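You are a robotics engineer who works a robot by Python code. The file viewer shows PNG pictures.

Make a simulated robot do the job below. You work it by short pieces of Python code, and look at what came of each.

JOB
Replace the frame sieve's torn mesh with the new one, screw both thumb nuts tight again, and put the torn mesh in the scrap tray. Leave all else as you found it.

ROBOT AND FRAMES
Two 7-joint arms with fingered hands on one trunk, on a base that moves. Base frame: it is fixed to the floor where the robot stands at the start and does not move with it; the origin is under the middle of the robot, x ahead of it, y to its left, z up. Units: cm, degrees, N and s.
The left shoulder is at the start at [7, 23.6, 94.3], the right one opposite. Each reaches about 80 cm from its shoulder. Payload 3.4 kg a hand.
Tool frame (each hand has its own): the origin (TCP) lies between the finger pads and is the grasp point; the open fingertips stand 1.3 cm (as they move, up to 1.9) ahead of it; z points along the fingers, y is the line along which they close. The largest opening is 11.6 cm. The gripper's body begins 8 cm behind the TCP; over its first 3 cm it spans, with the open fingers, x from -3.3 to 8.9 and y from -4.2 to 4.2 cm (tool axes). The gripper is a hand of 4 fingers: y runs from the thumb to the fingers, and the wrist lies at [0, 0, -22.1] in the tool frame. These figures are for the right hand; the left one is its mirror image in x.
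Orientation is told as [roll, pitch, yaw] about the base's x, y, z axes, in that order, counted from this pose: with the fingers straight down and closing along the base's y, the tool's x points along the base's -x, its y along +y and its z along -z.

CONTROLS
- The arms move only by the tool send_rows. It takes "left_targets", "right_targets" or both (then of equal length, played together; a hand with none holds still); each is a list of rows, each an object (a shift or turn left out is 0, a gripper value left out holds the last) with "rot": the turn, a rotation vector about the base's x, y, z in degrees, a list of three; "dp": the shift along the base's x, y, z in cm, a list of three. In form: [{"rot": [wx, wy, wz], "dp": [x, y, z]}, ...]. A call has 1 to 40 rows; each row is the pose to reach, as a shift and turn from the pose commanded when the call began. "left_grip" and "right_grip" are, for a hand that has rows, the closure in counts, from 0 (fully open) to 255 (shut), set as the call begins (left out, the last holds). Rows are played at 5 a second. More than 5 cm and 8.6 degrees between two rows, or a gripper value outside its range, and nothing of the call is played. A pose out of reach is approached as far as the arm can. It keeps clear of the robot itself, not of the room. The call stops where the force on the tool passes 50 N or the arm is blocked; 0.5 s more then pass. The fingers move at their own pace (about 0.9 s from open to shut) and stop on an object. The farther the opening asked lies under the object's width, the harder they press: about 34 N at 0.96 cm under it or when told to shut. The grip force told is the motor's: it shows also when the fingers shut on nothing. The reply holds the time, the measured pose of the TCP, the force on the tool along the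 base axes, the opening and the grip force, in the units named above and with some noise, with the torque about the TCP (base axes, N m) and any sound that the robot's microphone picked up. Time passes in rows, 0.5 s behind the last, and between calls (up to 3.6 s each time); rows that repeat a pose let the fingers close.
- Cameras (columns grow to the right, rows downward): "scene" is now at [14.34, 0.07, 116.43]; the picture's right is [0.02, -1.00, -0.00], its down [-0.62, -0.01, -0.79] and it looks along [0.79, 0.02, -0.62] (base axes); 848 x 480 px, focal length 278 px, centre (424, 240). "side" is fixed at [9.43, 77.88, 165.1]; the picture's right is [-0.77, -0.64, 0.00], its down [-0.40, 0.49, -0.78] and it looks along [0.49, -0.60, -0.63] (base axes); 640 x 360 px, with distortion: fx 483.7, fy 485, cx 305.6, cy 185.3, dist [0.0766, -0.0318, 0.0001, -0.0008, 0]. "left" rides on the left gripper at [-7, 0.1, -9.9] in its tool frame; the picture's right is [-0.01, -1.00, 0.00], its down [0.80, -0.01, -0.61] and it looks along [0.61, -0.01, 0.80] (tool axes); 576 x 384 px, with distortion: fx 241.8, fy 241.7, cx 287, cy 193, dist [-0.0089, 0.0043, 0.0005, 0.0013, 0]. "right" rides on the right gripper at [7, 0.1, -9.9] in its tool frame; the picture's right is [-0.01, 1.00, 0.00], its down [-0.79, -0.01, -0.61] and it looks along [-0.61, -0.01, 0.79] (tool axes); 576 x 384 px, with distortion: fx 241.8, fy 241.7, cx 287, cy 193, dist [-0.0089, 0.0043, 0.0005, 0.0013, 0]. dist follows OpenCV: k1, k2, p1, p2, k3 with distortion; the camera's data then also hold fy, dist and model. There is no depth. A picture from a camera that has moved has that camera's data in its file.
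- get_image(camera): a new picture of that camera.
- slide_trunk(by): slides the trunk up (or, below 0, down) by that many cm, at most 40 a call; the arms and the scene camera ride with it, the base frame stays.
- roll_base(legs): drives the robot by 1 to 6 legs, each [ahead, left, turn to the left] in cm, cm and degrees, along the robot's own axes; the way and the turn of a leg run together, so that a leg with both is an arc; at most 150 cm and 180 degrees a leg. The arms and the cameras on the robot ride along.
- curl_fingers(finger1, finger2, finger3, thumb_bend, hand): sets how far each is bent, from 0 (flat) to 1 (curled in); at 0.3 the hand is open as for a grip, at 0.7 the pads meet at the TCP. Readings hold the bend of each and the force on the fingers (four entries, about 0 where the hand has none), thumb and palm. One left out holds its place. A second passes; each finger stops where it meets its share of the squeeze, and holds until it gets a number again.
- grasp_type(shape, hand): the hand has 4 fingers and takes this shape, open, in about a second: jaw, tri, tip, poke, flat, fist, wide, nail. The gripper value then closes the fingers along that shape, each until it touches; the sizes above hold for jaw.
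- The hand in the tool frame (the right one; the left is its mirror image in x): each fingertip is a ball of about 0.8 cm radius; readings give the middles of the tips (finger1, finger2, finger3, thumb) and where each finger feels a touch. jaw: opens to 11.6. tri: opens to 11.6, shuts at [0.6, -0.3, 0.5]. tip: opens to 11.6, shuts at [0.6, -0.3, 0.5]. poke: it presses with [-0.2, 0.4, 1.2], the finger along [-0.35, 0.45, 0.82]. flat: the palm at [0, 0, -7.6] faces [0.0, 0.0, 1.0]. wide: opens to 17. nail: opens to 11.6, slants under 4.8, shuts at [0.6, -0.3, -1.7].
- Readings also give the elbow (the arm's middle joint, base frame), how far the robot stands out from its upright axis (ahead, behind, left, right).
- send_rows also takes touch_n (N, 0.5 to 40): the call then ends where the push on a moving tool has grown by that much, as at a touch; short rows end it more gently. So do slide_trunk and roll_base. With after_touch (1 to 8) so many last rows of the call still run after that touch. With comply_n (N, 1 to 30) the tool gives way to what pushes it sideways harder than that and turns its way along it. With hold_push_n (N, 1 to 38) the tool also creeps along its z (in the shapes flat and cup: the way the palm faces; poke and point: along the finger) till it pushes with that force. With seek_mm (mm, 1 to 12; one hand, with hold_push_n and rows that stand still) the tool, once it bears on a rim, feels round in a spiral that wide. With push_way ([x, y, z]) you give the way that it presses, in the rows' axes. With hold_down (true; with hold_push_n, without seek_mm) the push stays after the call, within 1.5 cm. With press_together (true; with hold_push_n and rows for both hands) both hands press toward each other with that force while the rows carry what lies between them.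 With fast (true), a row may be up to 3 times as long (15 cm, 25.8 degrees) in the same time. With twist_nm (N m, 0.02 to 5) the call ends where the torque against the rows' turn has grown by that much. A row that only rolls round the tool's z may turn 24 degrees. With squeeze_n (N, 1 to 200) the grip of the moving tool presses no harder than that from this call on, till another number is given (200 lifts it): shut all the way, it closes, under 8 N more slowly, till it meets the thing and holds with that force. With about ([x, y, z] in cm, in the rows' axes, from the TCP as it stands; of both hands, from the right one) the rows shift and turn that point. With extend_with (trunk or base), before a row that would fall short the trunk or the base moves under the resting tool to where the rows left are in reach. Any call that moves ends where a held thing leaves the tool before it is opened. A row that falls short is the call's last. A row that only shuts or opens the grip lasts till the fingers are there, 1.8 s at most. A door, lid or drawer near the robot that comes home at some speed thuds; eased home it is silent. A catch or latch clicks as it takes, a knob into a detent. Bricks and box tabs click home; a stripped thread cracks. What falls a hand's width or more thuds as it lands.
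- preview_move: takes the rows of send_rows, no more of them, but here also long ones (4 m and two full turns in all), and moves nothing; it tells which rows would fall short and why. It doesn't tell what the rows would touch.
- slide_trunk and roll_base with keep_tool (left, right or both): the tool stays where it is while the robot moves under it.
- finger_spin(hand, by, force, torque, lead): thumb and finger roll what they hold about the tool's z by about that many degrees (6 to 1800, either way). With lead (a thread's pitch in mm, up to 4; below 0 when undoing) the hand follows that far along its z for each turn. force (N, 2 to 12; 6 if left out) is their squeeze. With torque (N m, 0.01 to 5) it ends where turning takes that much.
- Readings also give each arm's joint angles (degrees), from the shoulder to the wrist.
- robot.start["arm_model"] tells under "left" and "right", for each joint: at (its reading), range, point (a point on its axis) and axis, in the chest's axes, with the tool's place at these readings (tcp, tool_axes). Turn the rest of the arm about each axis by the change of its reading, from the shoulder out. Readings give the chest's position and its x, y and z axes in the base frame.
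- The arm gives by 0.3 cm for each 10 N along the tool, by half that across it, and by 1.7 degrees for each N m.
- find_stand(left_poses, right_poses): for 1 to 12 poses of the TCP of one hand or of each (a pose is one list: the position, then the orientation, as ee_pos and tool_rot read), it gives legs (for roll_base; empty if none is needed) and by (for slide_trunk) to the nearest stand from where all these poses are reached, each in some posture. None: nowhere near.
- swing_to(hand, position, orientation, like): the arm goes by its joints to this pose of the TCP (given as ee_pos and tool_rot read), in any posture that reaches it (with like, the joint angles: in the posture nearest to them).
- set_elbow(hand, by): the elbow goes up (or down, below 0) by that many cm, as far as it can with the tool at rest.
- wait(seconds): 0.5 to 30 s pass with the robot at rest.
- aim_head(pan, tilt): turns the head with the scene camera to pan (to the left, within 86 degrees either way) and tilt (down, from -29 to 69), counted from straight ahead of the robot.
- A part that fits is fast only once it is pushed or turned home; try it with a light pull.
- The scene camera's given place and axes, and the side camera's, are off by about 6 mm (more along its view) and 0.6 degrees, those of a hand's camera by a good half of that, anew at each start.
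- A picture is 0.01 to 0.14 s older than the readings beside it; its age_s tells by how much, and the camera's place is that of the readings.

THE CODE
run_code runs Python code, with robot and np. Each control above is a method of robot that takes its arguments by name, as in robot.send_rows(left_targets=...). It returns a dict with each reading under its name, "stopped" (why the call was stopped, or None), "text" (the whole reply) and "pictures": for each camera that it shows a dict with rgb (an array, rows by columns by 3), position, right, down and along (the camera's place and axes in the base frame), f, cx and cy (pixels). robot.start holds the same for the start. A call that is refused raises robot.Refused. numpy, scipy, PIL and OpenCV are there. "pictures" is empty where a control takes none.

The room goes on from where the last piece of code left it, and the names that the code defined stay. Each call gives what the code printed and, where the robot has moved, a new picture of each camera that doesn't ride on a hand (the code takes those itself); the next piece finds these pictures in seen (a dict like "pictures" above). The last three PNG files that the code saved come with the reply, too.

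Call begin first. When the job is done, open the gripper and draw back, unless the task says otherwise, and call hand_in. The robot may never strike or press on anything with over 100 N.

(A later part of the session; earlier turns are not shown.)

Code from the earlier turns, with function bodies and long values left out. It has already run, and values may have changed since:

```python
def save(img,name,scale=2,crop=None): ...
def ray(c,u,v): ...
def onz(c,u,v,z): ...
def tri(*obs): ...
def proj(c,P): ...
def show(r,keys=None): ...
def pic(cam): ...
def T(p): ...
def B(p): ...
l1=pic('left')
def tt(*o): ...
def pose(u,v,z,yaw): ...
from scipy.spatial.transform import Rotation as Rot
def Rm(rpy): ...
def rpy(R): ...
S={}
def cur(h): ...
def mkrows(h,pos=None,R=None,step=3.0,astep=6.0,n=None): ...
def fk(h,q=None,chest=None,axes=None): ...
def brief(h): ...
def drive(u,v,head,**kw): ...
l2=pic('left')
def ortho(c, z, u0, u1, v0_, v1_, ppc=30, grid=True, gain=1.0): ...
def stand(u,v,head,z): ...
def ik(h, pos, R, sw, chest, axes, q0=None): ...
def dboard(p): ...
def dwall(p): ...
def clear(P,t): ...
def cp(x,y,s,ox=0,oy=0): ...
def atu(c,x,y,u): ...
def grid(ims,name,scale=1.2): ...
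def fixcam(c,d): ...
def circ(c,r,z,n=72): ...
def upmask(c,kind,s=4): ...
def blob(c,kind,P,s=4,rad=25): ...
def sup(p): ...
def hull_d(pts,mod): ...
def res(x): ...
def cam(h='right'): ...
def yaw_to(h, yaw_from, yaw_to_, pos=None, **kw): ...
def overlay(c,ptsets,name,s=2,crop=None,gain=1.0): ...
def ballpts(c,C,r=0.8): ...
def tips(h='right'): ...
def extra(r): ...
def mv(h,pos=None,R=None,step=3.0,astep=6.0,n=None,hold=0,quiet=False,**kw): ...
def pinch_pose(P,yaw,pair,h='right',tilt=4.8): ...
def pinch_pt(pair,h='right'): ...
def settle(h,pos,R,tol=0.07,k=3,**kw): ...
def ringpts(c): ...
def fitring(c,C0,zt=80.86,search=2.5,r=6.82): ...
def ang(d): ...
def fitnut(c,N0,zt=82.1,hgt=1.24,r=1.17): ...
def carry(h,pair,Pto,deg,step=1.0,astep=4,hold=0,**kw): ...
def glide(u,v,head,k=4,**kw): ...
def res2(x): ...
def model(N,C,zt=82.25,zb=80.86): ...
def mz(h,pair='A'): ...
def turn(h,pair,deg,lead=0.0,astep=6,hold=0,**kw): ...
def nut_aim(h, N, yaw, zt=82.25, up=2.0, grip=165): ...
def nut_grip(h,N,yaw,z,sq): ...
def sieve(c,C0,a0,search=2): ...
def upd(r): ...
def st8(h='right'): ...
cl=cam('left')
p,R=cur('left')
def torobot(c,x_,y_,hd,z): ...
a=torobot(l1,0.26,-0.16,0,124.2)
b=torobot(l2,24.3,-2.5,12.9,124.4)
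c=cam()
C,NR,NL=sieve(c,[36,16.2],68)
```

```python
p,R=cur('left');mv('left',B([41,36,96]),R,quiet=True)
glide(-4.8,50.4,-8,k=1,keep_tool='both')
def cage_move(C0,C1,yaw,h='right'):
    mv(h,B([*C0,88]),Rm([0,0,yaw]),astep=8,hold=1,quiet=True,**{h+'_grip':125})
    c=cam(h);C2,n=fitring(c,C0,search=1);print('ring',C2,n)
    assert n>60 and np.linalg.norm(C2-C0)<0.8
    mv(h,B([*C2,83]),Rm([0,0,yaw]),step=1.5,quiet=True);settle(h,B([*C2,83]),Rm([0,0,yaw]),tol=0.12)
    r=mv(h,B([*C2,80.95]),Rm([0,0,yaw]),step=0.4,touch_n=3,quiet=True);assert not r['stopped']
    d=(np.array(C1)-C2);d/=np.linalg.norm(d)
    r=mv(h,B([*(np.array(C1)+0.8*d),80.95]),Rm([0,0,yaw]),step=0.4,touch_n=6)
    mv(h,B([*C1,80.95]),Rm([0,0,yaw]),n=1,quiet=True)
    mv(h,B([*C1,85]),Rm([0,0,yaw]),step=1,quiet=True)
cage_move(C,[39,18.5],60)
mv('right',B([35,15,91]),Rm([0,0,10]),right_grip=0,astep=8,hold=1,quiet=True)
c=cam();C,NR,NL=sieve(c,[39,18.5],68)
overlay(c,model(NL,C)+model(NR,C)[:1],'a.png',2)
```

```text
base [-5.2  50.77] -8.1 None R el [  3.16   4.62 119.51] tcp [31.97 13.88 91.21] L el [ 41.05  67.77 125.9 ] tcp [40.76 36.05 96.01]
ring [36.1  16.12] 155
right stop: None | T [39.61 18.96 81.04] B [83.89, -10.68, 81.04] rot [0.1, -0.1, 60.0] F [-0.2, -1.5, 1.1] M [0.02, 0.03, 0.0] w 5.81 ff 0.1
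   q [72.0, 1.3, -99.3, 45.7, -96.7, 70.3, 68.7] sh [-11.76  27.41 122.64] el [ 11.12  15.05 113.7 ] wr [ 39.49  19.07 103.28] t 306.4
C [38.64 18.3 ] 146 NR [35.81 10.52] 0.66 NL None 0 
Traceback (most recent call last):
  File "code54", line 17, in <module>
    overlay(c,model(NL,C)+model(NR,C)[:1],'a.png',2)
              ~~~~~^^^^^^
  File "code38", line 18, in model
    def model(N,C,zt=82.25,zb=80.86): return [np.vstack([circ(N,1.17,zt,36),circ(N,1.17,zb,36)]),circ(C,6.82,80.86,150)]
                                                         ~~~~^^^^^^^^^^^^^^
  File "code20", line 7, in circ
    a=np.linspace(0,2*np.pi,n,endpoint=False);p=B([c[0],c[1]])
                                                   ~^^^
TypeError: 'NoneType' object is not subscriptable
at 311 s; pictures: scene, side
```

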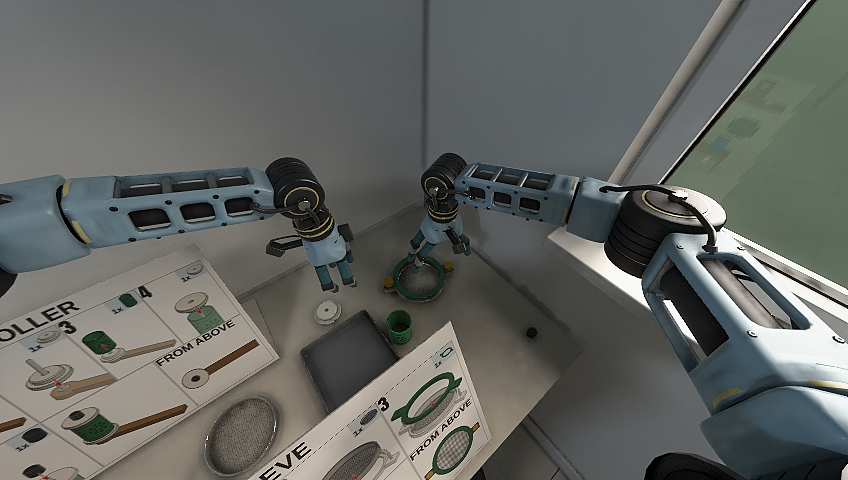

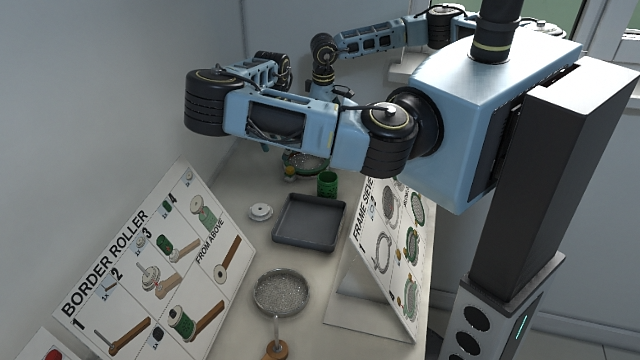

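```python
NL=2*C-NR;ea=ang(NL-NR)
def uv(a): return np.array([np.cos(np.radians(a)),np.sin(np.radians(a))])
p,R=pinch_pose([*NR,89],ea+25,'A');mv('right',p,R,astep=8,right_grip=170,quiet=True)
ca=ea+33;H=C+5.8*uv(ca);RL=Rm([0,0,ca-90+25])
mv('left',B([*(H+4*uv(ca)),92]),RL,left_grip=186,quiet=True)
mv('left',B([*H,84]),RL,step=1.5,quiet=True);settle('left',B([*H,84]),RL)
c=cam('left');print(fitring(c,C,search=1),C,fitnut(c,NL,82.25,1.4,1.2),NL);tp=tips('left')
overlay(c,[circ(C,6.82,80.86,150),circ(C,5.42,80.86,150)]+[circ(T(t),0.8,80.86,24) for t in tp],'a.png',2)
brief('left');brief('right')
```

```text
(array([38.84, 18.03]), 107) [38.64 18.3 ] (array([41.55, 25.96]), 0.56) [41.46 26.07]
left stop: None | T [37.3  23.91 83.98] B [79.7, -7.17, 83.98] rot [0.0, 0.5, 37.8] F [0.3, -0.2, 0.1] M [0.0, 0.02, 0.01] w 3.1 ff 0.0
   q [82.2, 6.7, -110.4, 67.3, -88.7, 67.2, 17.6] sh [ 14.04  66.75 122.66] el [ 36.99  52.35 117.89] wr [ 37.37  24.18 106.26] t 319.0
right stop: None | T [36.32 12.44 89.48] B [83.66, -17.98, 89.48] rot [0.4, -4.9, 95.2] F [-0.1, 0.3, -0.3] M [-0.02, 0.03, -0.01] w 3.86 ff 0.0
   q [79.7, 21.0, -93.6, 65.8, -91.5, 77.1, 31.4] sh [-11.82  27.24 122.68] el [  6.11   6.98 117.72] wr [ 35.8   10.61 111.82] t 319.0
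at 319 s; pictures: scene, side, a.png
```

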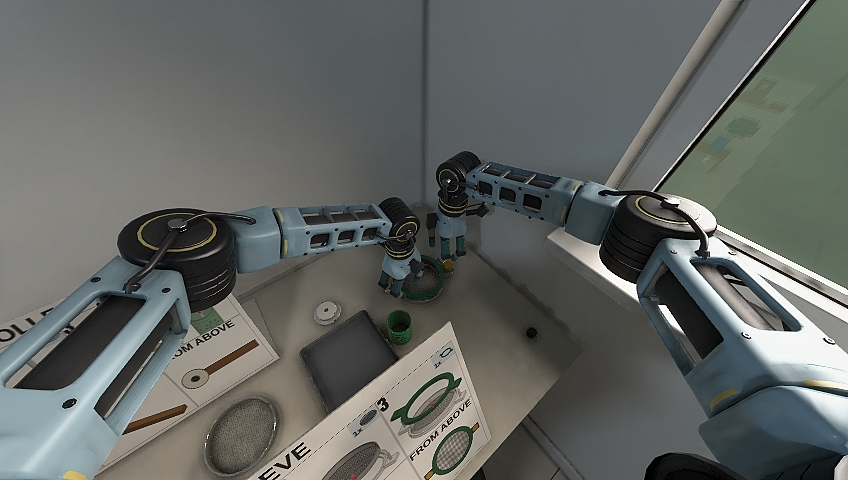

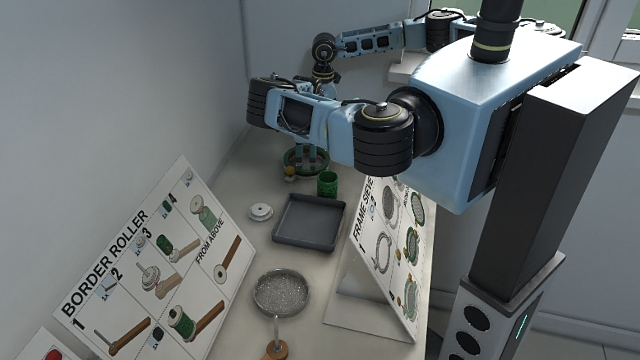

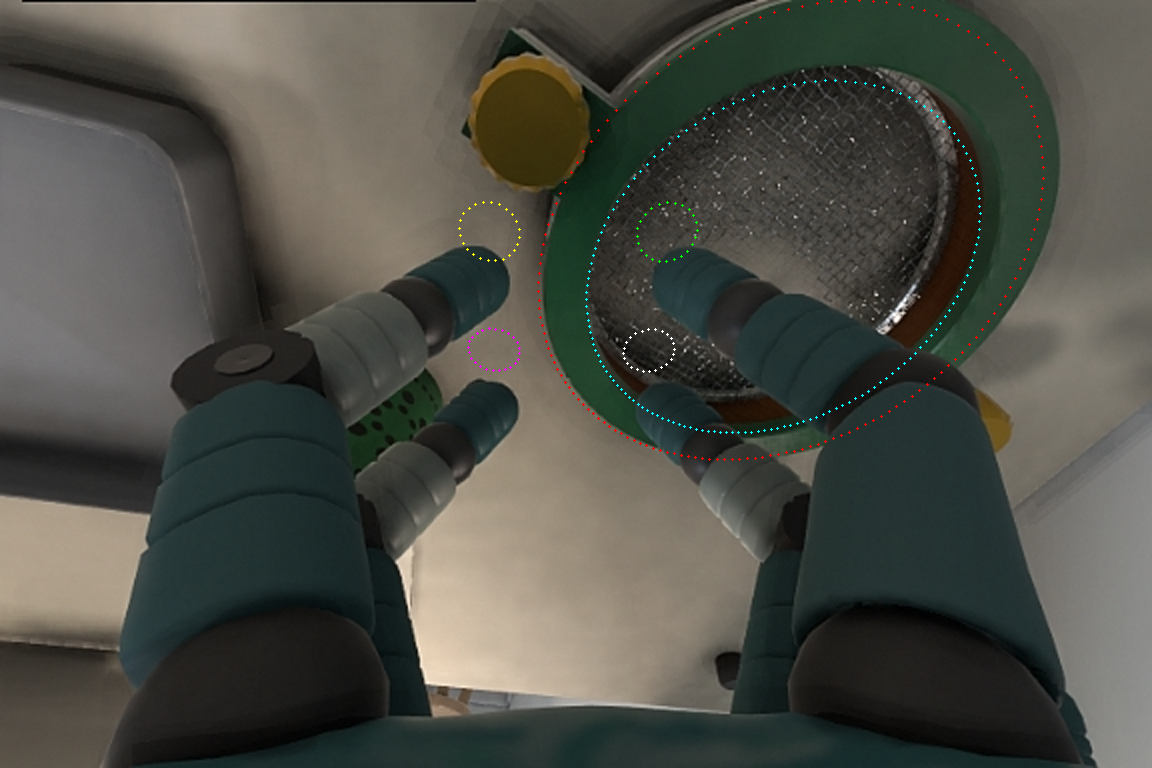

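```python
def st4(h):
    print('  ',h,'tcp',T(S[h+'_ee_pos']),'w',S[h+'_width'],'gf',S[h+'_finger_force'],'tips',[t[1:] for t in S[h+'_fingertips']],'ff',S[h+'_finger forces'],'F',S[h+'_ft_force'],'touch',S.get(h+'_touch'))
H=C+[0.1,-0.1]+5.8*uv(ca)
r=mv('left',B([*H,80.92]),RL,step=0.4,touch_n=3,quiet=True);assert not r['stopped'];settle('left',B([*H,80.92]),RL);st4('left')
for g in(208,218,228,236):
    mv('left',n=1,hold=2,left_grip=g,squeeze_n=200,quiet=True);print(g);st4('left')
    if np.linalg.norm(S['left_ft_force'])>6: break
save(cam('left'),'a.png',3,(130,0,500,300))
```

```text
left tcp [37.35 23.97 80.82] w 3.1 gf 0.0 tips [[2.32, 0.43], [2.5, 0.49], [-2.39, 0.43], [-2.42, 0.56]] ff [0.0, 0.0, 0.0, 0.0, 0.1, 0.0] F [-0.4, 0.3, 0.8] touch None
208
   left tcp [37.39 23.94 80.86] w 2.0 gf 0.2 tips [[1.93, 0.55], [1.75, 0.56], [-1.91, 0.53], [-1.84, 0.44]] ff [0.1, 0.0, 0.0, 0.0, 0.0, 0.0] F [0.4, 0.3, 0.5] touch None
218
   left tcp [37.43 23.87 80.78] w 1.73 gf 0.1 tips [[1.59, 0.48], [1.58, 0.39], [-1.66, 0.35], [-1.57, 0.52]] ff [0.0, 0.0, 0.0, 0.1, 0.0, 0.0] F [-0.2, -0.1, 0.0] touch None
left stop: stopped in row 3 (left hand): the held thing left the tool; the commanded pose is now the measured one | T [37.52 23.78 81.65] B [79.95, -7.19, 81.65] rot [-0.4, -0.5, 38.4] F [-0.1, 0.2, -0.3] M [0.01, -0.06, -0.01] w 1.28 ff 0.0
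   q [79.6, 4.7, -111.6, 63.7, -90.5, 64.9, 17.7] sh [ 14.04  66.75 122.63] el [ 36.26  51.7  116.59] wr [ 37.11  23.98 103.95] t 326.5
   >> ['stopped in row 3 (left hand): the held thing left the tool; the commanded pose is now the measured one']
228
   left tcp [37.52 23.78 81.65] w 1.28 gf 0.0 tips [[1.37, 0.44], [1.42, 0.43], [-1.29, 0.38], [-1.36, 0.51]] ff [0.0, 0.1, 0.0, 0.0, 0.1, 0.1] F [-0.1, 0.2, -0.3] touch None
236
   left tcp [37.54 23.78 81.69] w 0.75 gf 0.0 tips [[1.19, 0.47], [1.21, 0.52], [-1.21, 0.54], [-1.28, 0.47]] ff [0.1, 0.0, 0.1, 0.0, 0.1, 0.0] F [0.0, -0.1, 0.6] touch None
at 327 s; pictures: scene, side, a.png
```

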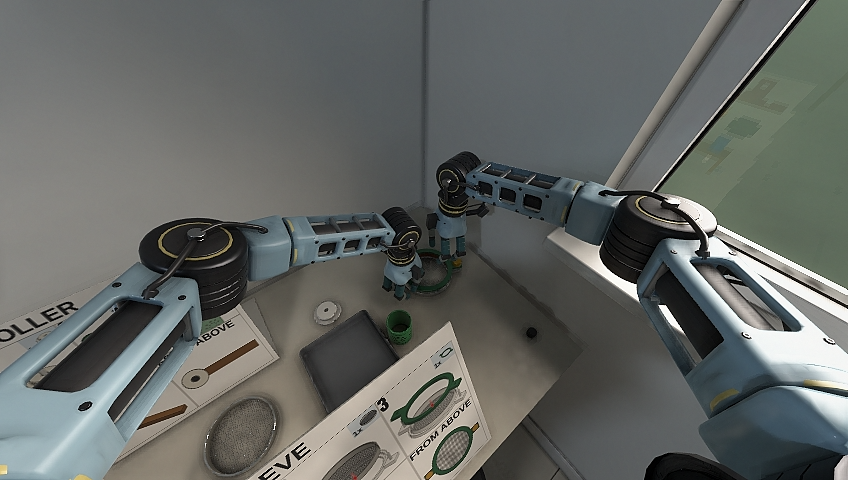

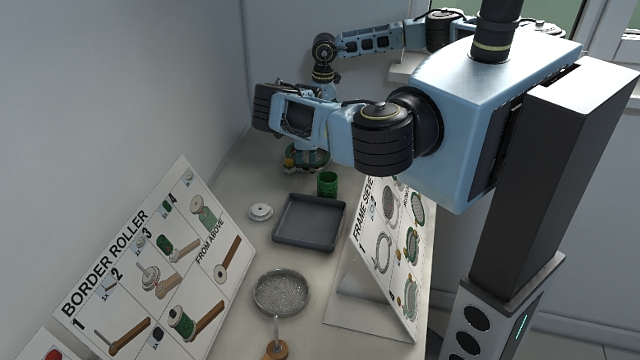

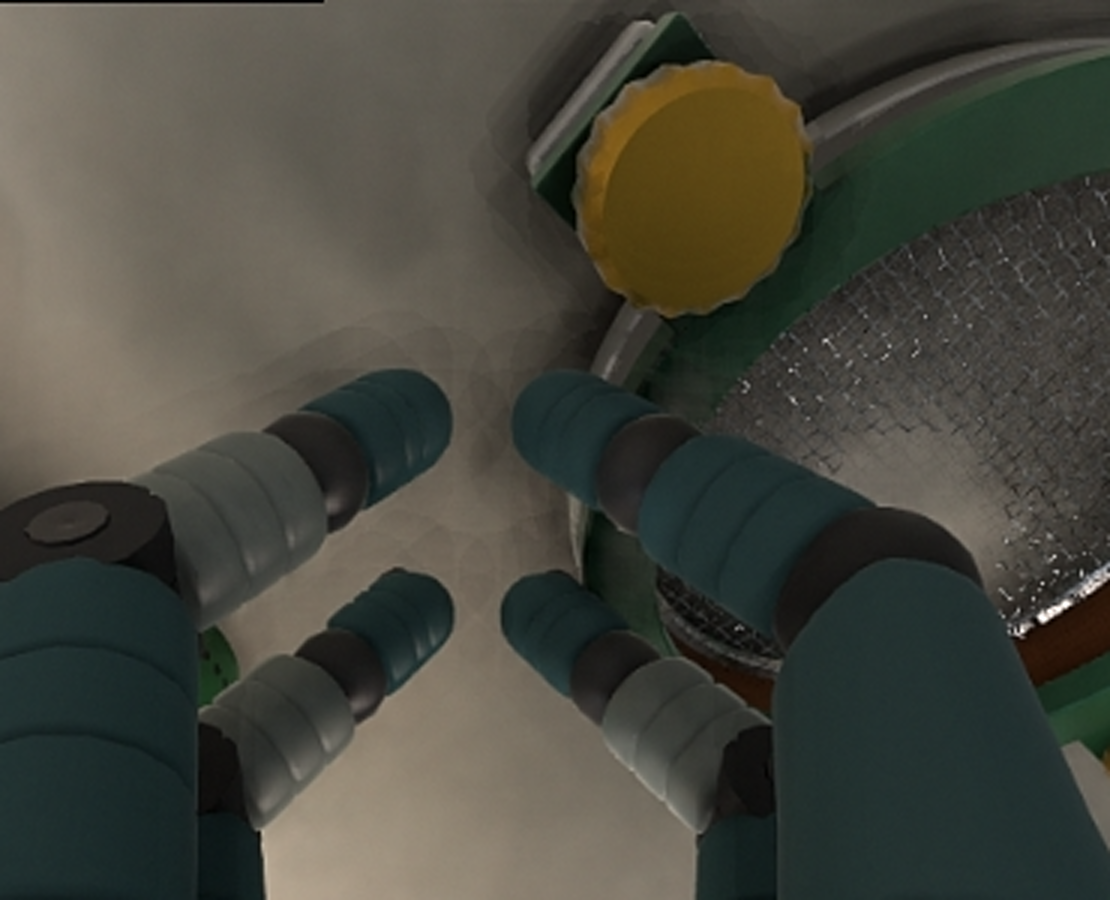

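```python
p,R=cur('left');mv('left',p+[0,0,6],step=1,touch_n=5,quiet=True)
mv('left',B([40,40,100]),R,quiet=True)
mv('right',B([35,17,96]),Rm([0,0,25]),right_grip=0,astep=8,hold=1,quiet=True)
c=cam();C,NR,NL=sieve(c,[38.5,15.3],70)
ims=[]
for shp in('flat','tri','wide','poke'):
    upd(robot.grasp_type(shape=shp,hand='left'));print(shp,S['left_fingertips'],S['left_width'],S['left_bend'])
    for g in(100,160,200):
        mv('left',n=1,hold=2,left_grip=g,quiet=True);print('  ',g,S['left_fingertips'],S['left_width'],S['left_bend'])
        if g==160: ims.append(pic('left'))
upd(robot.grasp_type(shape='jaw',hand='left'))
grid(ims,'a.png')
```

```text
C [38.94 15.15] 106 NR [35.19  7.82] 0.59 NL [42.47 22.4 ] 0.63 (np.float64(16.29408855430781), 63.43872323596979)
flat [[-1.93, 3.02, 1.46], [1.89, 1.07, 1.31], [1.93, -1.06, 1.27], [-1.83, 1.99, 0.14]] 0.0 [0.51, 0.64, 0.63, 0.0]
   100 [[-1.86, 3.4, 1.48], [1.9, 1.07, 1.36], [1.83, -0.98, 1.27], [-1.84, 2.19, 0.19]] 0.0 [0.5, 0.63, 0.64, 0.0]
   160 [[-1.86, 3.4, 1.48], [1.9, 1.07, 1.36], [1.83, -0.98, 1.27], [-1.84, 2.19, 0.19]] 0.0 [0.5, 0.63, 0.64, 0.0]
   200 [[-1.86, 3.4, 1.48], [1.9, 1.07, 1.36], [1.83, -0.98, 1.27], [-1.84, 2.19, 0.19]] 0.0 [0.5, 0.63, 0.64, 0.0]
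tri [[-1.93, 6.46, 0.63], [1.97, 6.37, 0.62], [1.93, -6.41, 0.56], [-1.81, -6.34, 0.59]] 11.59 [0.31, 0.31, 0.31, 0.3]
   100 [[-1.84, 4.31, 0.41], [1.88, 4.28, 0.54], [1.92, -4.26, 0.53], [-1.77, -4.31, 0.56]] 6.97 [0.46, 0.46, 0.46, 0.46]
   160 [[-1.87, 2.86, 0.45], [1.87, 2.89, 0.55], [1.91, -2.92, 0.42], [-1.79, -2.92, 0.46]] 4.23 [0.56, 0.56, 0.56, 0.55]
   200 [[-1.92, 2.08, 0.48], [2.01, 2.01, 0.53], [1.89, -1.96, 0.39], [-1.83, -1.96, 0.48]] 2.49 [0.61, 0.62, 0.62, 0.61]
wide [[-1.93, 9.07, -1.11], [1.97, 9.28, -1.16], [1.92, -9.28, -1.23], [-1.7, -8.96, -0.94]] 16.44 [0.01, 0.0, 0.0, 0.15]
   100 [[-1.92, 5.96, 0.53], [1.88, 5.94, 0.46], [1.84, -6.03, 0.49], [-1.75, -5.95, 0.47]] 10.29 [0.35, 0.35, 0.34, 0.35]
   160 [[-1.9, 3.99, 0.46], [1.89, 3.97, 0.44], [1.85, -3.96, 0.52], [-1.8, -3.92, 0.58]] 6.31 [0.48, 0.48, 0.48, 0.48]
   200 [[-1.98, 2.62, 0.54], [1.87, 2.57, 0.53], [1.88, -2.71, 0.54], [-1.79, -2.63, 0.43]] 3.61 [0.58, 0.57, 0.57, 0.57]
poke [[-1.84, 1.2, -1.89], [1.89, 1.17, -1.85], [1.94, -1.18, -1.56], [-0.25, 0.21, 0.55]] 0.02 [0.73, 0.73, 0.73, 0.3]
   100 [[-1.92, 1.34, -2.14], [1.86, 1.26, -2.06], [1.92, -1.22, -2.1], [-0.1, 0.08, 0.61]] 0.02 [0.73, 0.73, 0.73, 0.3]
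   160 [[-1.92, 1.34, -2.14], [1.86, 1.26, -2.06], [1.92, -1.22, -2.1], [-0.1, 0.08, 0.61]] 0.02 [0.73, 0.73, 0.73, 0.3]
   200 [[-1.92, 1.34, -2.14], [1.86, 1.26, -2.06], [1.92, -1.22, -2.1], [-0.1, 0.08, 0.61]] 0.02 [0.73, 0.73, 0.73, 0.3]
at 383 s; pictures: scene, side, a.png
```

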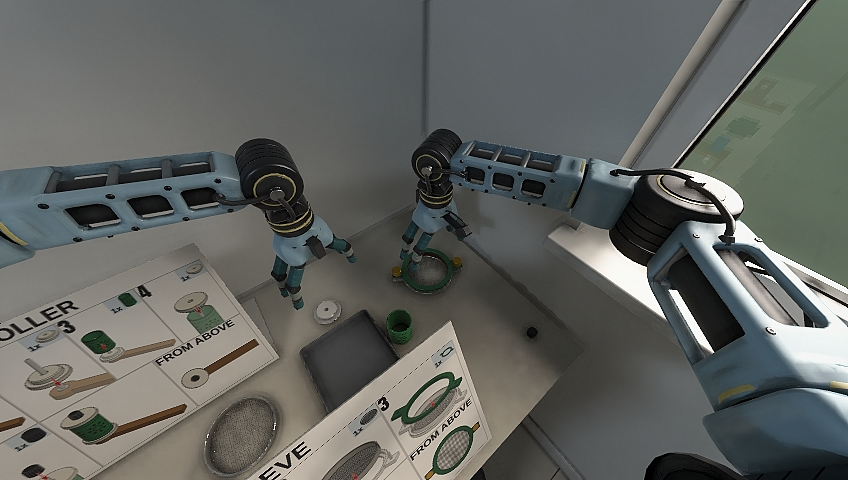

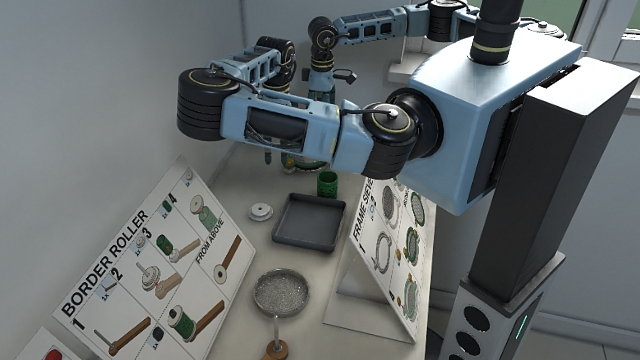

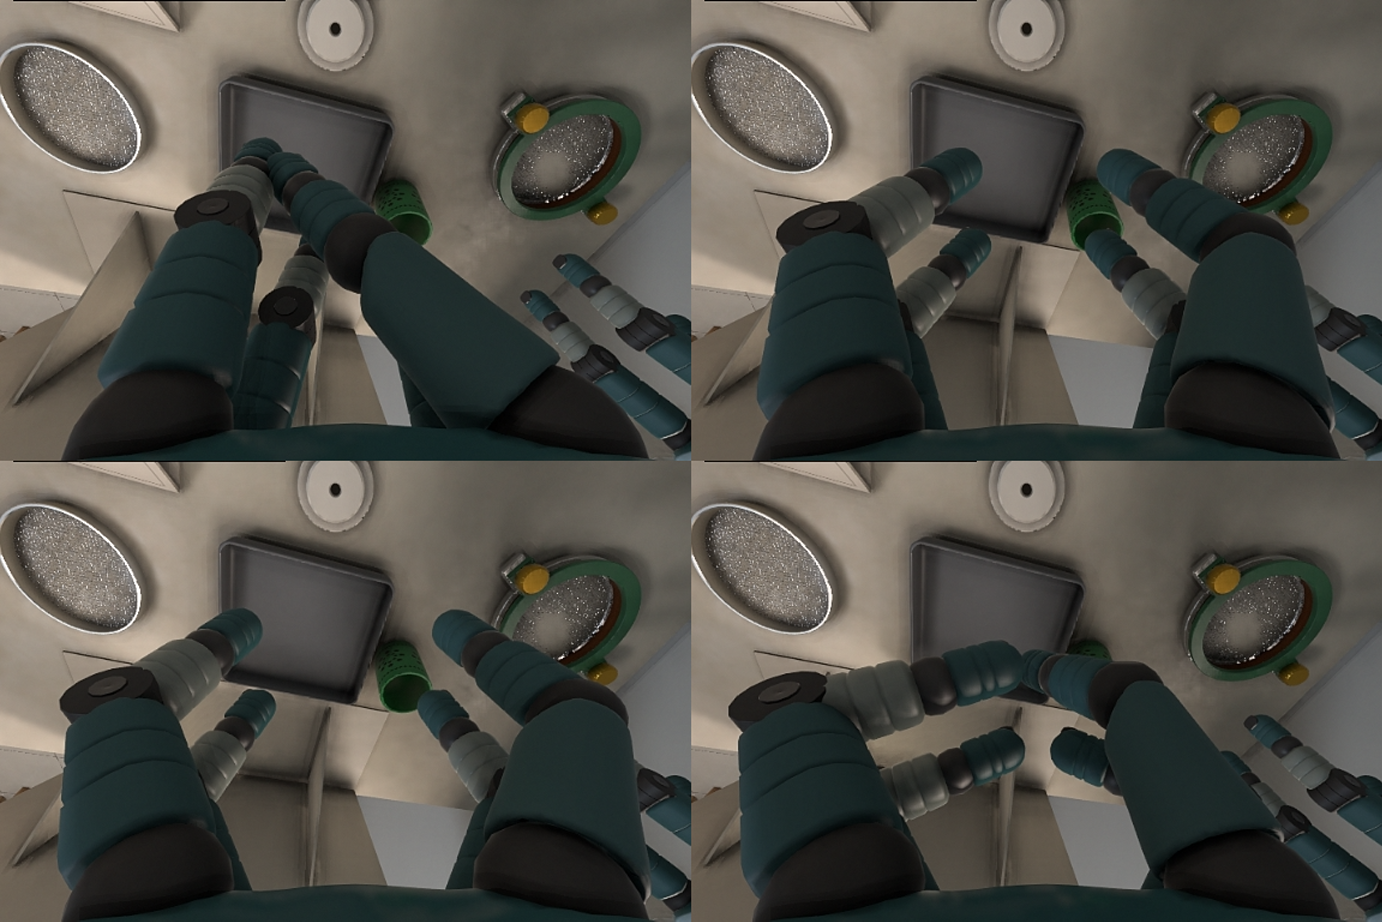

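```python
C=np.array([38.85,15.12]);ea=63.4
p,R=pinch_pose([33,9,94],90,'A');mv('right',p,R,astep=8,right_grip=170,quiet=True)
def band_cage(h,C,ca,yaw,z=80.92,g=217):
    Rr=Rm([0,0,yaw]);H=C+5.8*uv(ca)
    mv(h,B([*(H+2*uv(ca)),90]),Rr,quiet=True,astep=8,**{h+'_grip':186})
    mv(h,B([*H,84]),Rr,step=1.5,quiet=True,hold=1)
    c=cam(h);C2,n=fitring(c,C,search=1);print('ring',C2,n,'d',C2-C)
    assert np.linalg.norm(C2-C)<0.6
    H=(C+C2)/2+5.8*uv(ca)
    r=mv(h,B([*H,z]),Rr,step=0.4,touch_n=3,quiet=True);assert not r['stopped'];settle(h,B([*H,z]),Rr,tol=0.1)
    mv(h,n=1,hold=2,quiet=True,**{h+'_grip':205});mv(h,n=1,hold=2,quiet=True,**{h+'_grip':g});st4(h)
ca=ea+33
band_cage('left',C,ca,ca-65)
p,R=cur('left');mv('left',B(T(p)+[0,3.2,0]),step=0.3,touch_n=6);st4('left')
c=cam();NR,q=fitnut(c,[35.15,11],82.25,1.4,1.2);print(NR,q)
c=cam('left');print(fitring(c,C+[0,3.2],search=1));save(c,'a.png',2)
```

```text
ring [39.25 15.04] 102 d [ 0.4  -0.08]
   left tcp [38.42 21.02 80.88] w 1.61 gf 0.1 tips [[1.56, 0.48], [1.58, 0.48], [-1.59, 0.49], [-1.68, 0.53]] ff [0.0, 0.0, 0.0, 0.0, 0.0, 0.1] F [-0.3, 0.0, 0.5] touch None
left stop: None | T [38.37 24.12 80.87] B [80.58, -6.52, 80.87] rot [0.0, 0.1, 31.4] F [0.2, -1.4, 0.5] M [0.01, 0.0, -0.01] w 1.77 ff 0.1
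   q [78.2, 5.1, -110.7, 61.1, -90.2, 65.2, 7.9] sh [ 14.13  66.88 122.53] el [ 36.34  52.07 115.88] wr [ 38.5   24.42 103.22] t 396.5
   left tcp [38.37 24.12 80.87] w 1.77 gf 0.1 tips [[1.56, 0.48], [1.68, 0.46], [-1.83, 0.52], [-1.71, 0.53]] ff [0.1, 0.0, 0.0, 0.0, 0.0, 0.1] F [0.2, -1.4, 0.5] touch None
[34.96 10.76] 0.7
(array([37.99, 17.12]), 53)
at 397 s; pictures: scene, side, a.png
```

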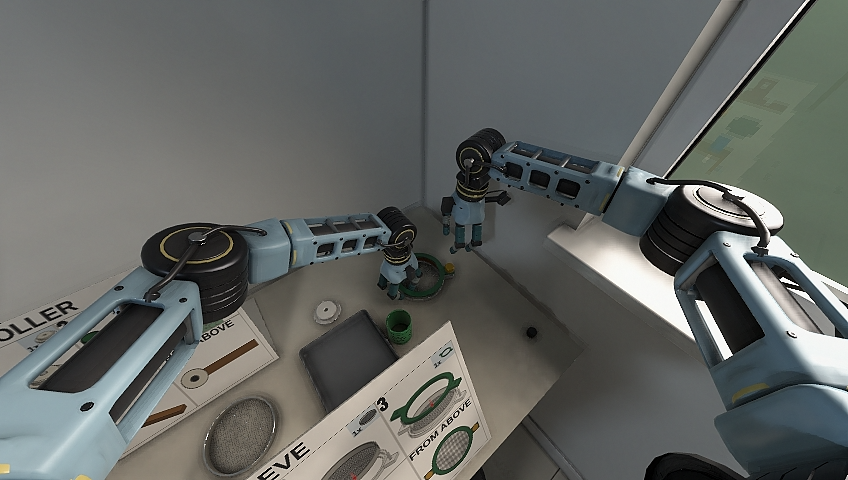

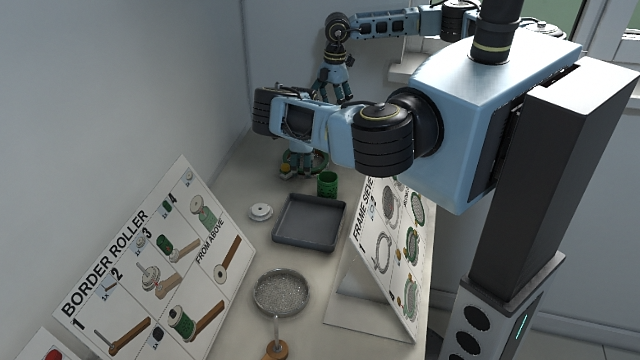

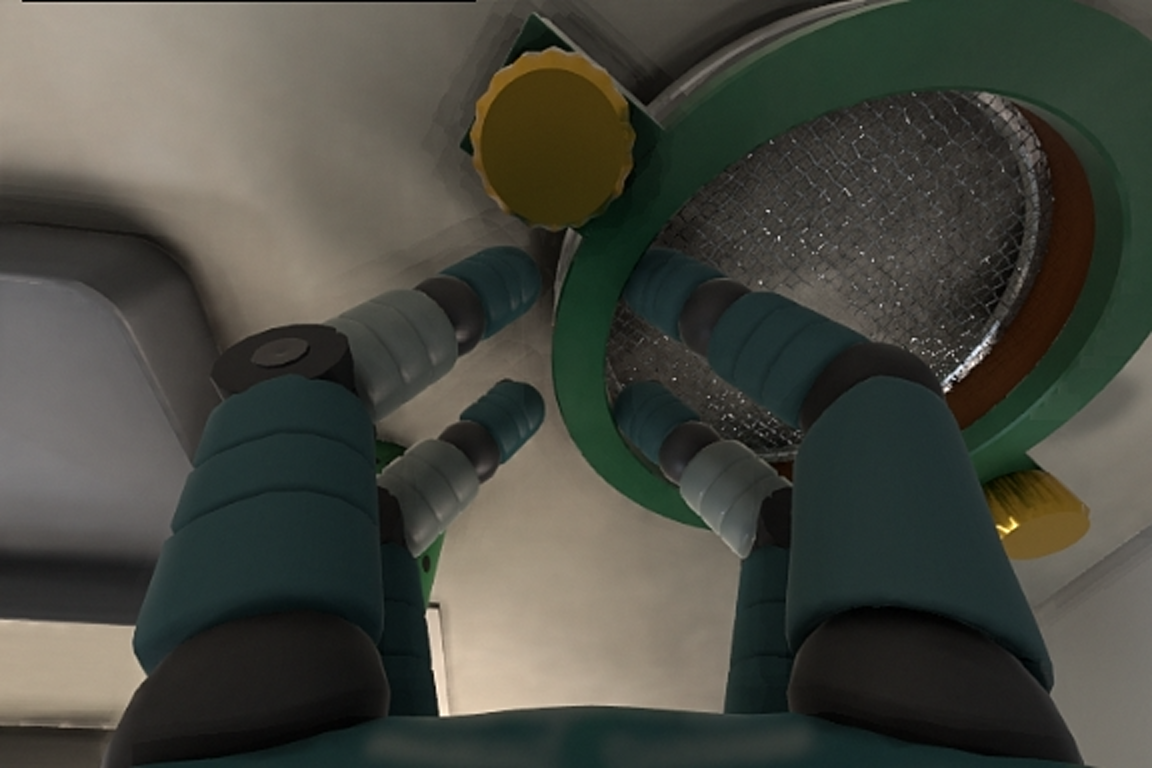

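```python
p,R=cur('left');mv('left',B(T(p)+[0,-0.2,0]),n=1,quiet=True)
upd(robot.grasp_type(shape='tip',hand='right'))
yw=ea+25
NR=nut_aim('right',NR,yw,grip=170)
def probe(g,side,z=81.65,yw=yw,fn=1.8):
    w=11.6*(1-g/255)/2+0.8
    p,R=pinch_pose([*NR,z],yw,'A');ydir=R[:,1]
    p1=p-side*ydir*(w-2.0-0.45)
    mv('right',p1+[0,0,2.2],R,quiet=True,right_grip=g,hold=2);mv('right',p1,R,step=0.5,touch_n=3,quiet=True)
    rows=mkrows('right',p1-side*ydir*1.2,None,step=0.06)
    r=upd(robot.send_rows(right_targets=rows,touch_n=fn));upd(robot.wait(seconds=0.5))
    q,Rq=cur('right');i=0 if side>0 else 3
    print('g',g,'side',side,'stop',bool(r['stopped']),'Ftool',(Rq.T@np.array(S['right_mean force'])).round(1),'tip',S['right_fingertips'][i],'ff',S['right_finger forces'],'touch',S.get('right_touch'),'dist to axis',np.linalg.norm(T(tips()[i])[:2]-NR).round(2))
    mv('right',p1,R,step=0.5,quiet=True);mv('right',p1+[0,0,2.2],R,quiet=True)
probe(175,1);probe(175,-1)
```

```text
nut [35.03 10.79] 0.46 d [0.07 0.03]
g 175 side 1 stop False Ftool [-0.9  0.2 -0.6] tip [1.88, 2.76, 0.51] ff [0.1, 0.0, 0.0, 0.0, 0.0, 0.0] touch None dist to axis 1.35
g 175 side -1 stop False Ftool [-0.5 -0.6  0. ] tip [1.81, -2.69, 0.51] ff [0.0, 0.0, 0.1, 0.1, 0.0, 0.0] touch None dist to axis 1.3
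at 419 s; pictures: scene, side
```

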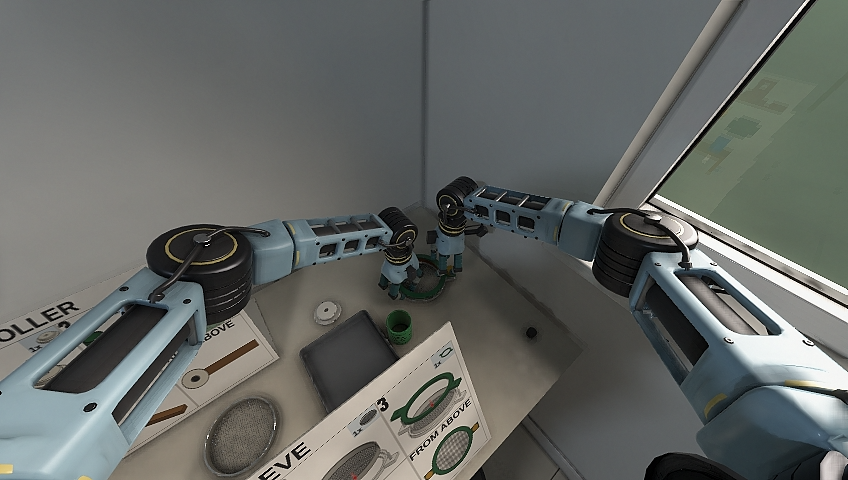

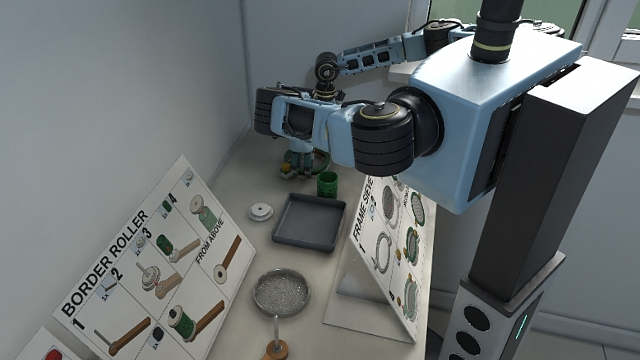

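```python
def probe(g,side,z=81.65,yw=yw,fn=2.0,tz=0.45,depth=0.9):
    global NR
    mv('right',n=1,hold=2,quiet=True,right_grip=g)
    i=0 if side>0 else 3;tp=S['right_fingertips'][i];w=abs(tp[1]);tz=tp[2]
    p,R=pinch_pose([*NR,z],yw,'A');p=p+R[:,2]*(0.45-tz);ydir=R[:,1]
    mv('right',p+[0,0,2.4],R,quiet=True,hold=1)
    NR,_=fitnut(cam(),NR,82.25,1.4,1.2)
    p,R=pinch_pose([*NR,z],yw,'A');p=p+R[:,2]*(0.45-tz)
    p1=p-side*ydir*(w-2.0-0.45)
    mv('right',p1+[0,0,2.2],R,quiet=True);r=mv('right',p1,R,step=0.5,touch_n=3,quiet=True)
    if not r['stopped']:
        rows=mkrows('right',p1-side*ydir*depth,None,step=0.08)
        r=upd(robot.send_rows(right_targets=rows,touch_n=fn));q,Rq=cur('right')
        print('g',g,'w',w,'side',side,'stop',bool(r['stopped']),'Ftool',(Rq.T@np.array(S['right_ft_force'])).round(1),'tip',S['right_fingertips'][i],'ff',S['right_finger forces'],'touch',S.get('right_touch'),'NR',NR)
        mv('right',p1,R,step=0.5,quiet=True)
    mv('right',p1+[0,0,2.4],R,quiet=True)
probe(130,1);probe(130,-1);probe(70,1);probe(70,-1)
```

```text
g 130 w 3.62 side 1 stop False Ftool [-2.6  1.6  0.3] tip [1.98, 3.69, 0.55] ff [0.1, 0.1, 0.1, 0.0, 0.1, 0.0] touch None NR [34.38 10.96]
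g 130 w 3.57 side -1 stop False Ftool [-0.6 -0.2  0.6] tip [1.81, -3.77, 0.53] ff [0.1, 0.0, 0.0, 0.0, 0.0, 0.1] touch None NR [34.53 10.8 ]
g 70 w 4.92 side 1 stop False Ftool [ 0.4  0.9 -0.7] tip [1.87, 5.15, 0.45] ff [0.1, 0.0, 0.0, 0.0, 0.0, 0.0] touch None NR [34.06 10.95]
g 70 w 4.97 side -1 stop False Ftool [-0.1 -1.4  0.3] tip [1.8, -5.03, 0.51] ff [0.0, 0.0, 0.0, 0.0, 0.6, 0.0] touch [None, None, None, [2.12, -4.28, 0.42]] NR [34.26 11.05]
at 453 s; pictures: scene, side
```

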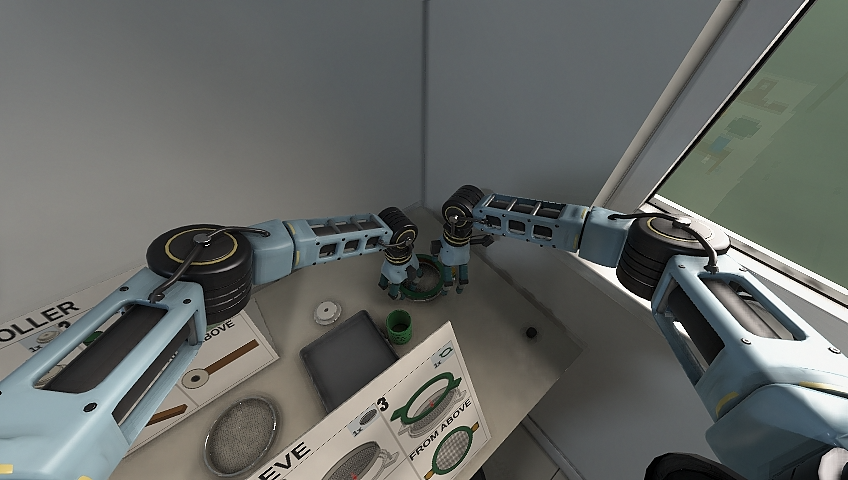

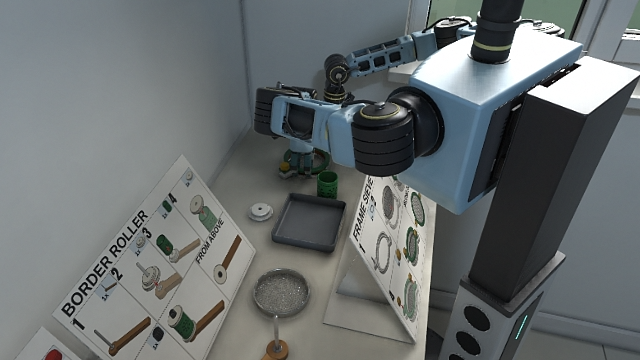

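```python
p,R=pinch_pose([*NR,86.5],yw,'A');mv('right',p,R,quiet=True)
upd(robot.grasp_type(shape='nail',hand='right'))
mv('right',n=1,hold=3,right_grip=165,quiet=True);print(S['right_fingertips'],S['right_width'])
TZ={'right':-1.72,'left':0.45}
def pinch_pose(P,yaw,pair,h='right',tilt=4.8):
    sx=1.9 if pair=='A' else -1.9
    if h=='left': sx=-sx
    R=Rm([0,0,yaw])@Rot.from_euler('y',-np.sign(sx)*tilt,degrees=True).as_matrix()
    return B(P)-R@np.array([sx,0,TZ[h]]),R
def pinch_pt(pair,h='right'):
    sx=1.9 if pair=='A' else -1.9
    if h=='left': sx=-sx
    p,R=cur(h);return p+R@np.array([sx,0,TZ[h]])
p,R=pinch_pose([*NR,83.8],yw,'A');mv('right',p,R,step=1,touch_n=3,quiet=True,hold=1)
c=cam();NR,q=fitnut(c,NR,82.25,1.4,1.2);print(NR,q,T(pinch_pt('A')))
overlay(c,[circ(NR,1.2,82.25,36)]+[ballpts(c,t) for t in tips()],'a.png',4,(140,60,440,300))
save(cam('left'),'b.png',2)
```

```text
[[1.92, 2.59, -1.62], [-1.91, 2.6, -1.49], [-1.92, -2.6, -1.63], [1.87, -2.65, -1.54]] 4.09
[34.01 11.07] 0.43 [34.22 11.09 83.77]
at 459 s; pictures: scene, side, a.png, b.png
```

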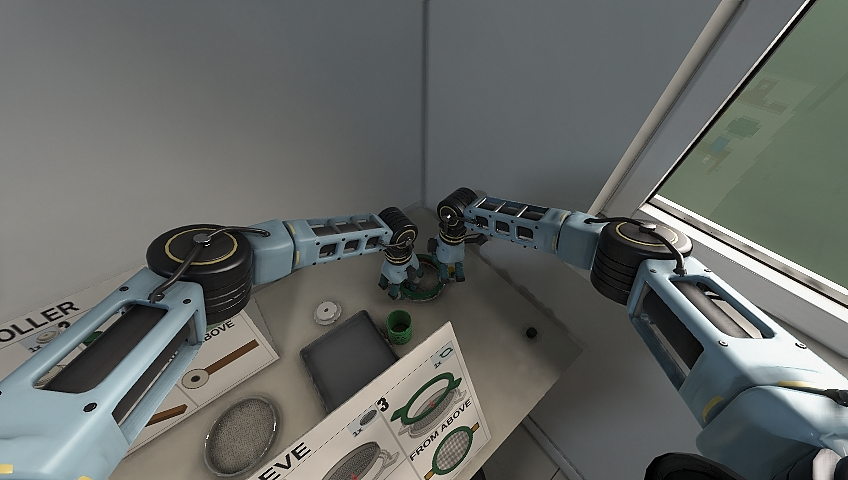

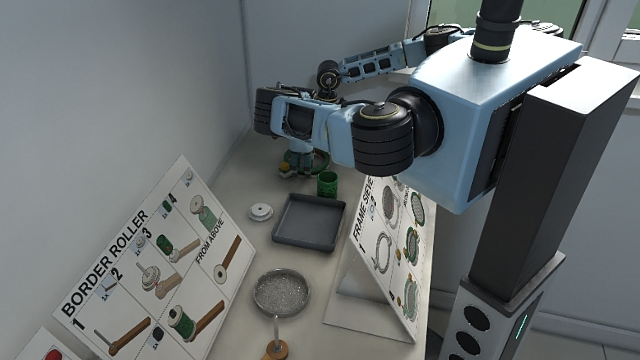

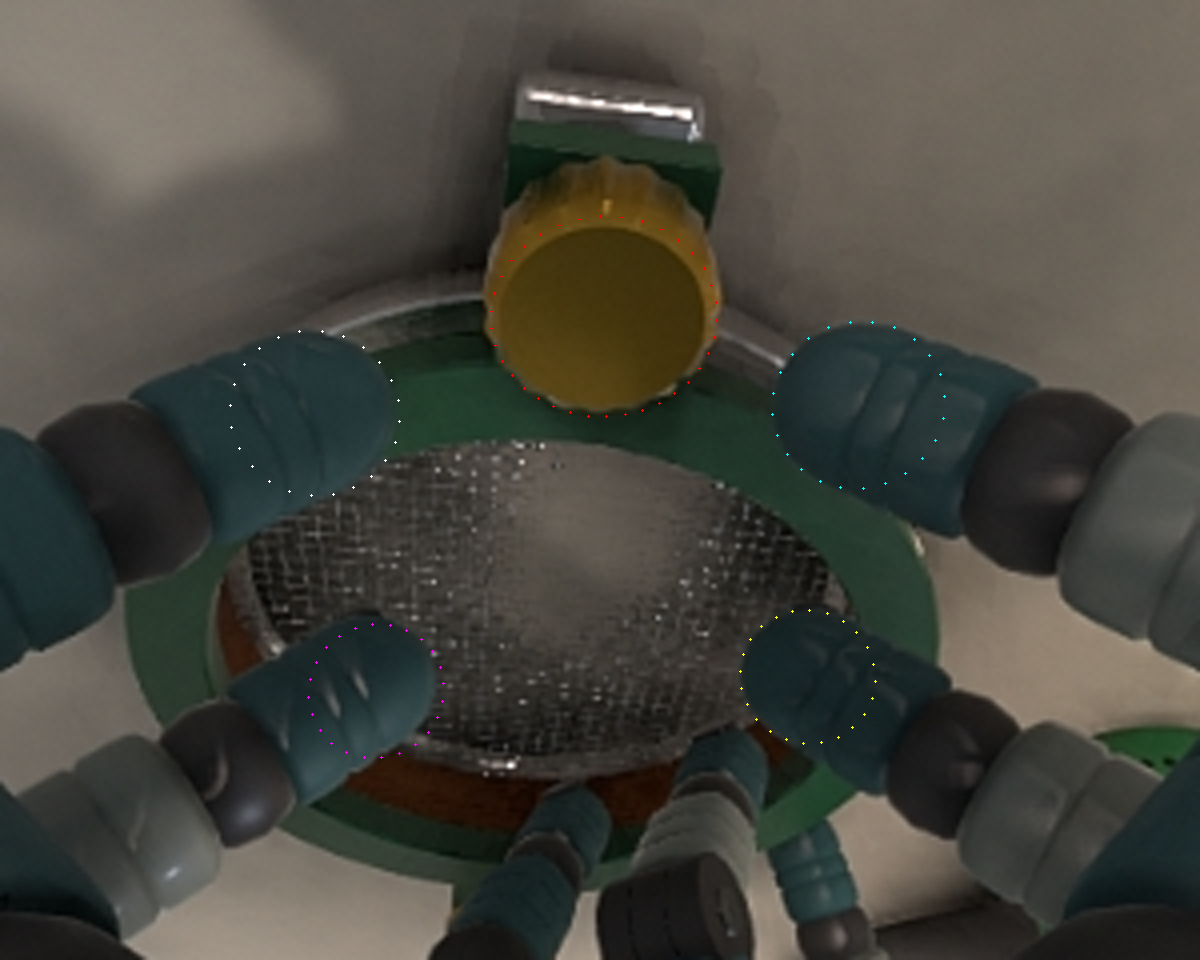

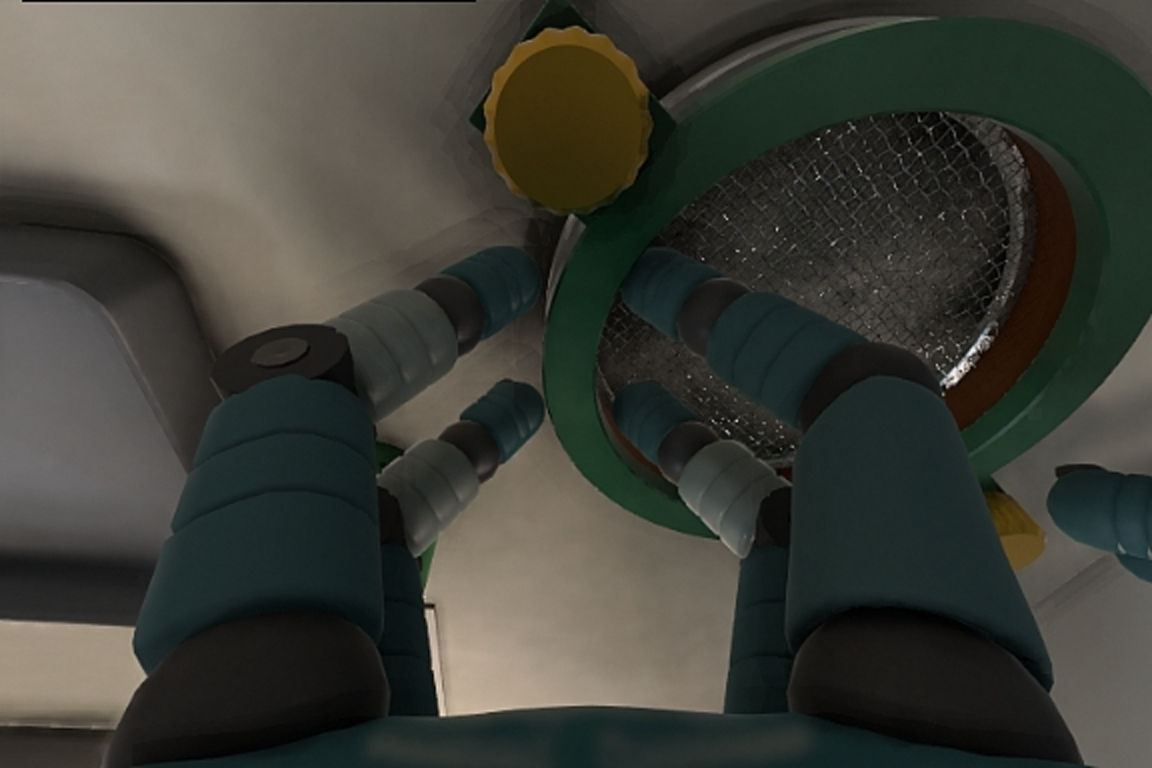

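```python
p,R=pinch_pose([*NR,81.88],yw,'A');r=mv('right',p,R,step=0.4,touch_n=3,quiet=True);settle('right',p,R);st8()
ims=[cam()]
r=mv('right',n=1,hold=2,right_grip=255,squeeze_n=5,quiet=True);st8();print(S['right_width'],S['right_finger_force'],S['clock']);ims.append(cam())
for i in range(2):
    upd(robot.wait(seconds=1));st8();print(S['right_width'],S['right_finger_force'],S['right_mean force']);ims.append(cam())
grid([overlay(k,[],None,4,(200,90,380,250)) for k in ims],'a.png',1)
```

```text
P [34.16 10.99 81.95] yaw 88.6 tips [1.92, 2.59, -1.62] [1.87, -2.65, -1.54] touch None None ff 0.0 0.0 F [0.4, -0.4, 0.7] Mz 0.012 other [0.1, 0.1, 0.2]
  P [34.11 11.02 81.93] yaw 88.1 tips [1.87, 1.98, -1.73] [1.93, -1.95, -1.73] touch [1.8, 1.21, -1.72] [2.03, -1.31, -1.69] ff 1.7 1.7 F [-0.2, -0.1, -0.7] Mz 0.054 other [0.0, -0.4, 0.2]
1.39 4.6 464.8
  P [34.12 11.02 82.01] yaw 88.1 tips [1.94, 1.61, -1.87] [1.77, -1.58, -1.94] touch [1.82, 1.26, -1.99] [1.88, -1.21, -1.88] ff 2.8 3.1 F [0.1, 0.2, 1.9] Mz 0.008 other [-0.2, 0.1, -0.9]
1.05 5.0 [-0.43, 0.17, 1.79]
  P [34.12 11.02 82.  ] yaw 88.1 tips [1.94, 1.61, -1.87] [1.77, -1.58, -1.94] touch [1.87, 1.3, -1.85] [1.89, -1.27, -1.84] ff 2.8 3.2 F [0.5, -0.2, 1.5] Mz -0.01 other [-0.3, 0.8, 0.1]
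1.05 4.8 [0.09, 0.3, 1.69]
at 467 s; pictures: scene, side, a.png
```

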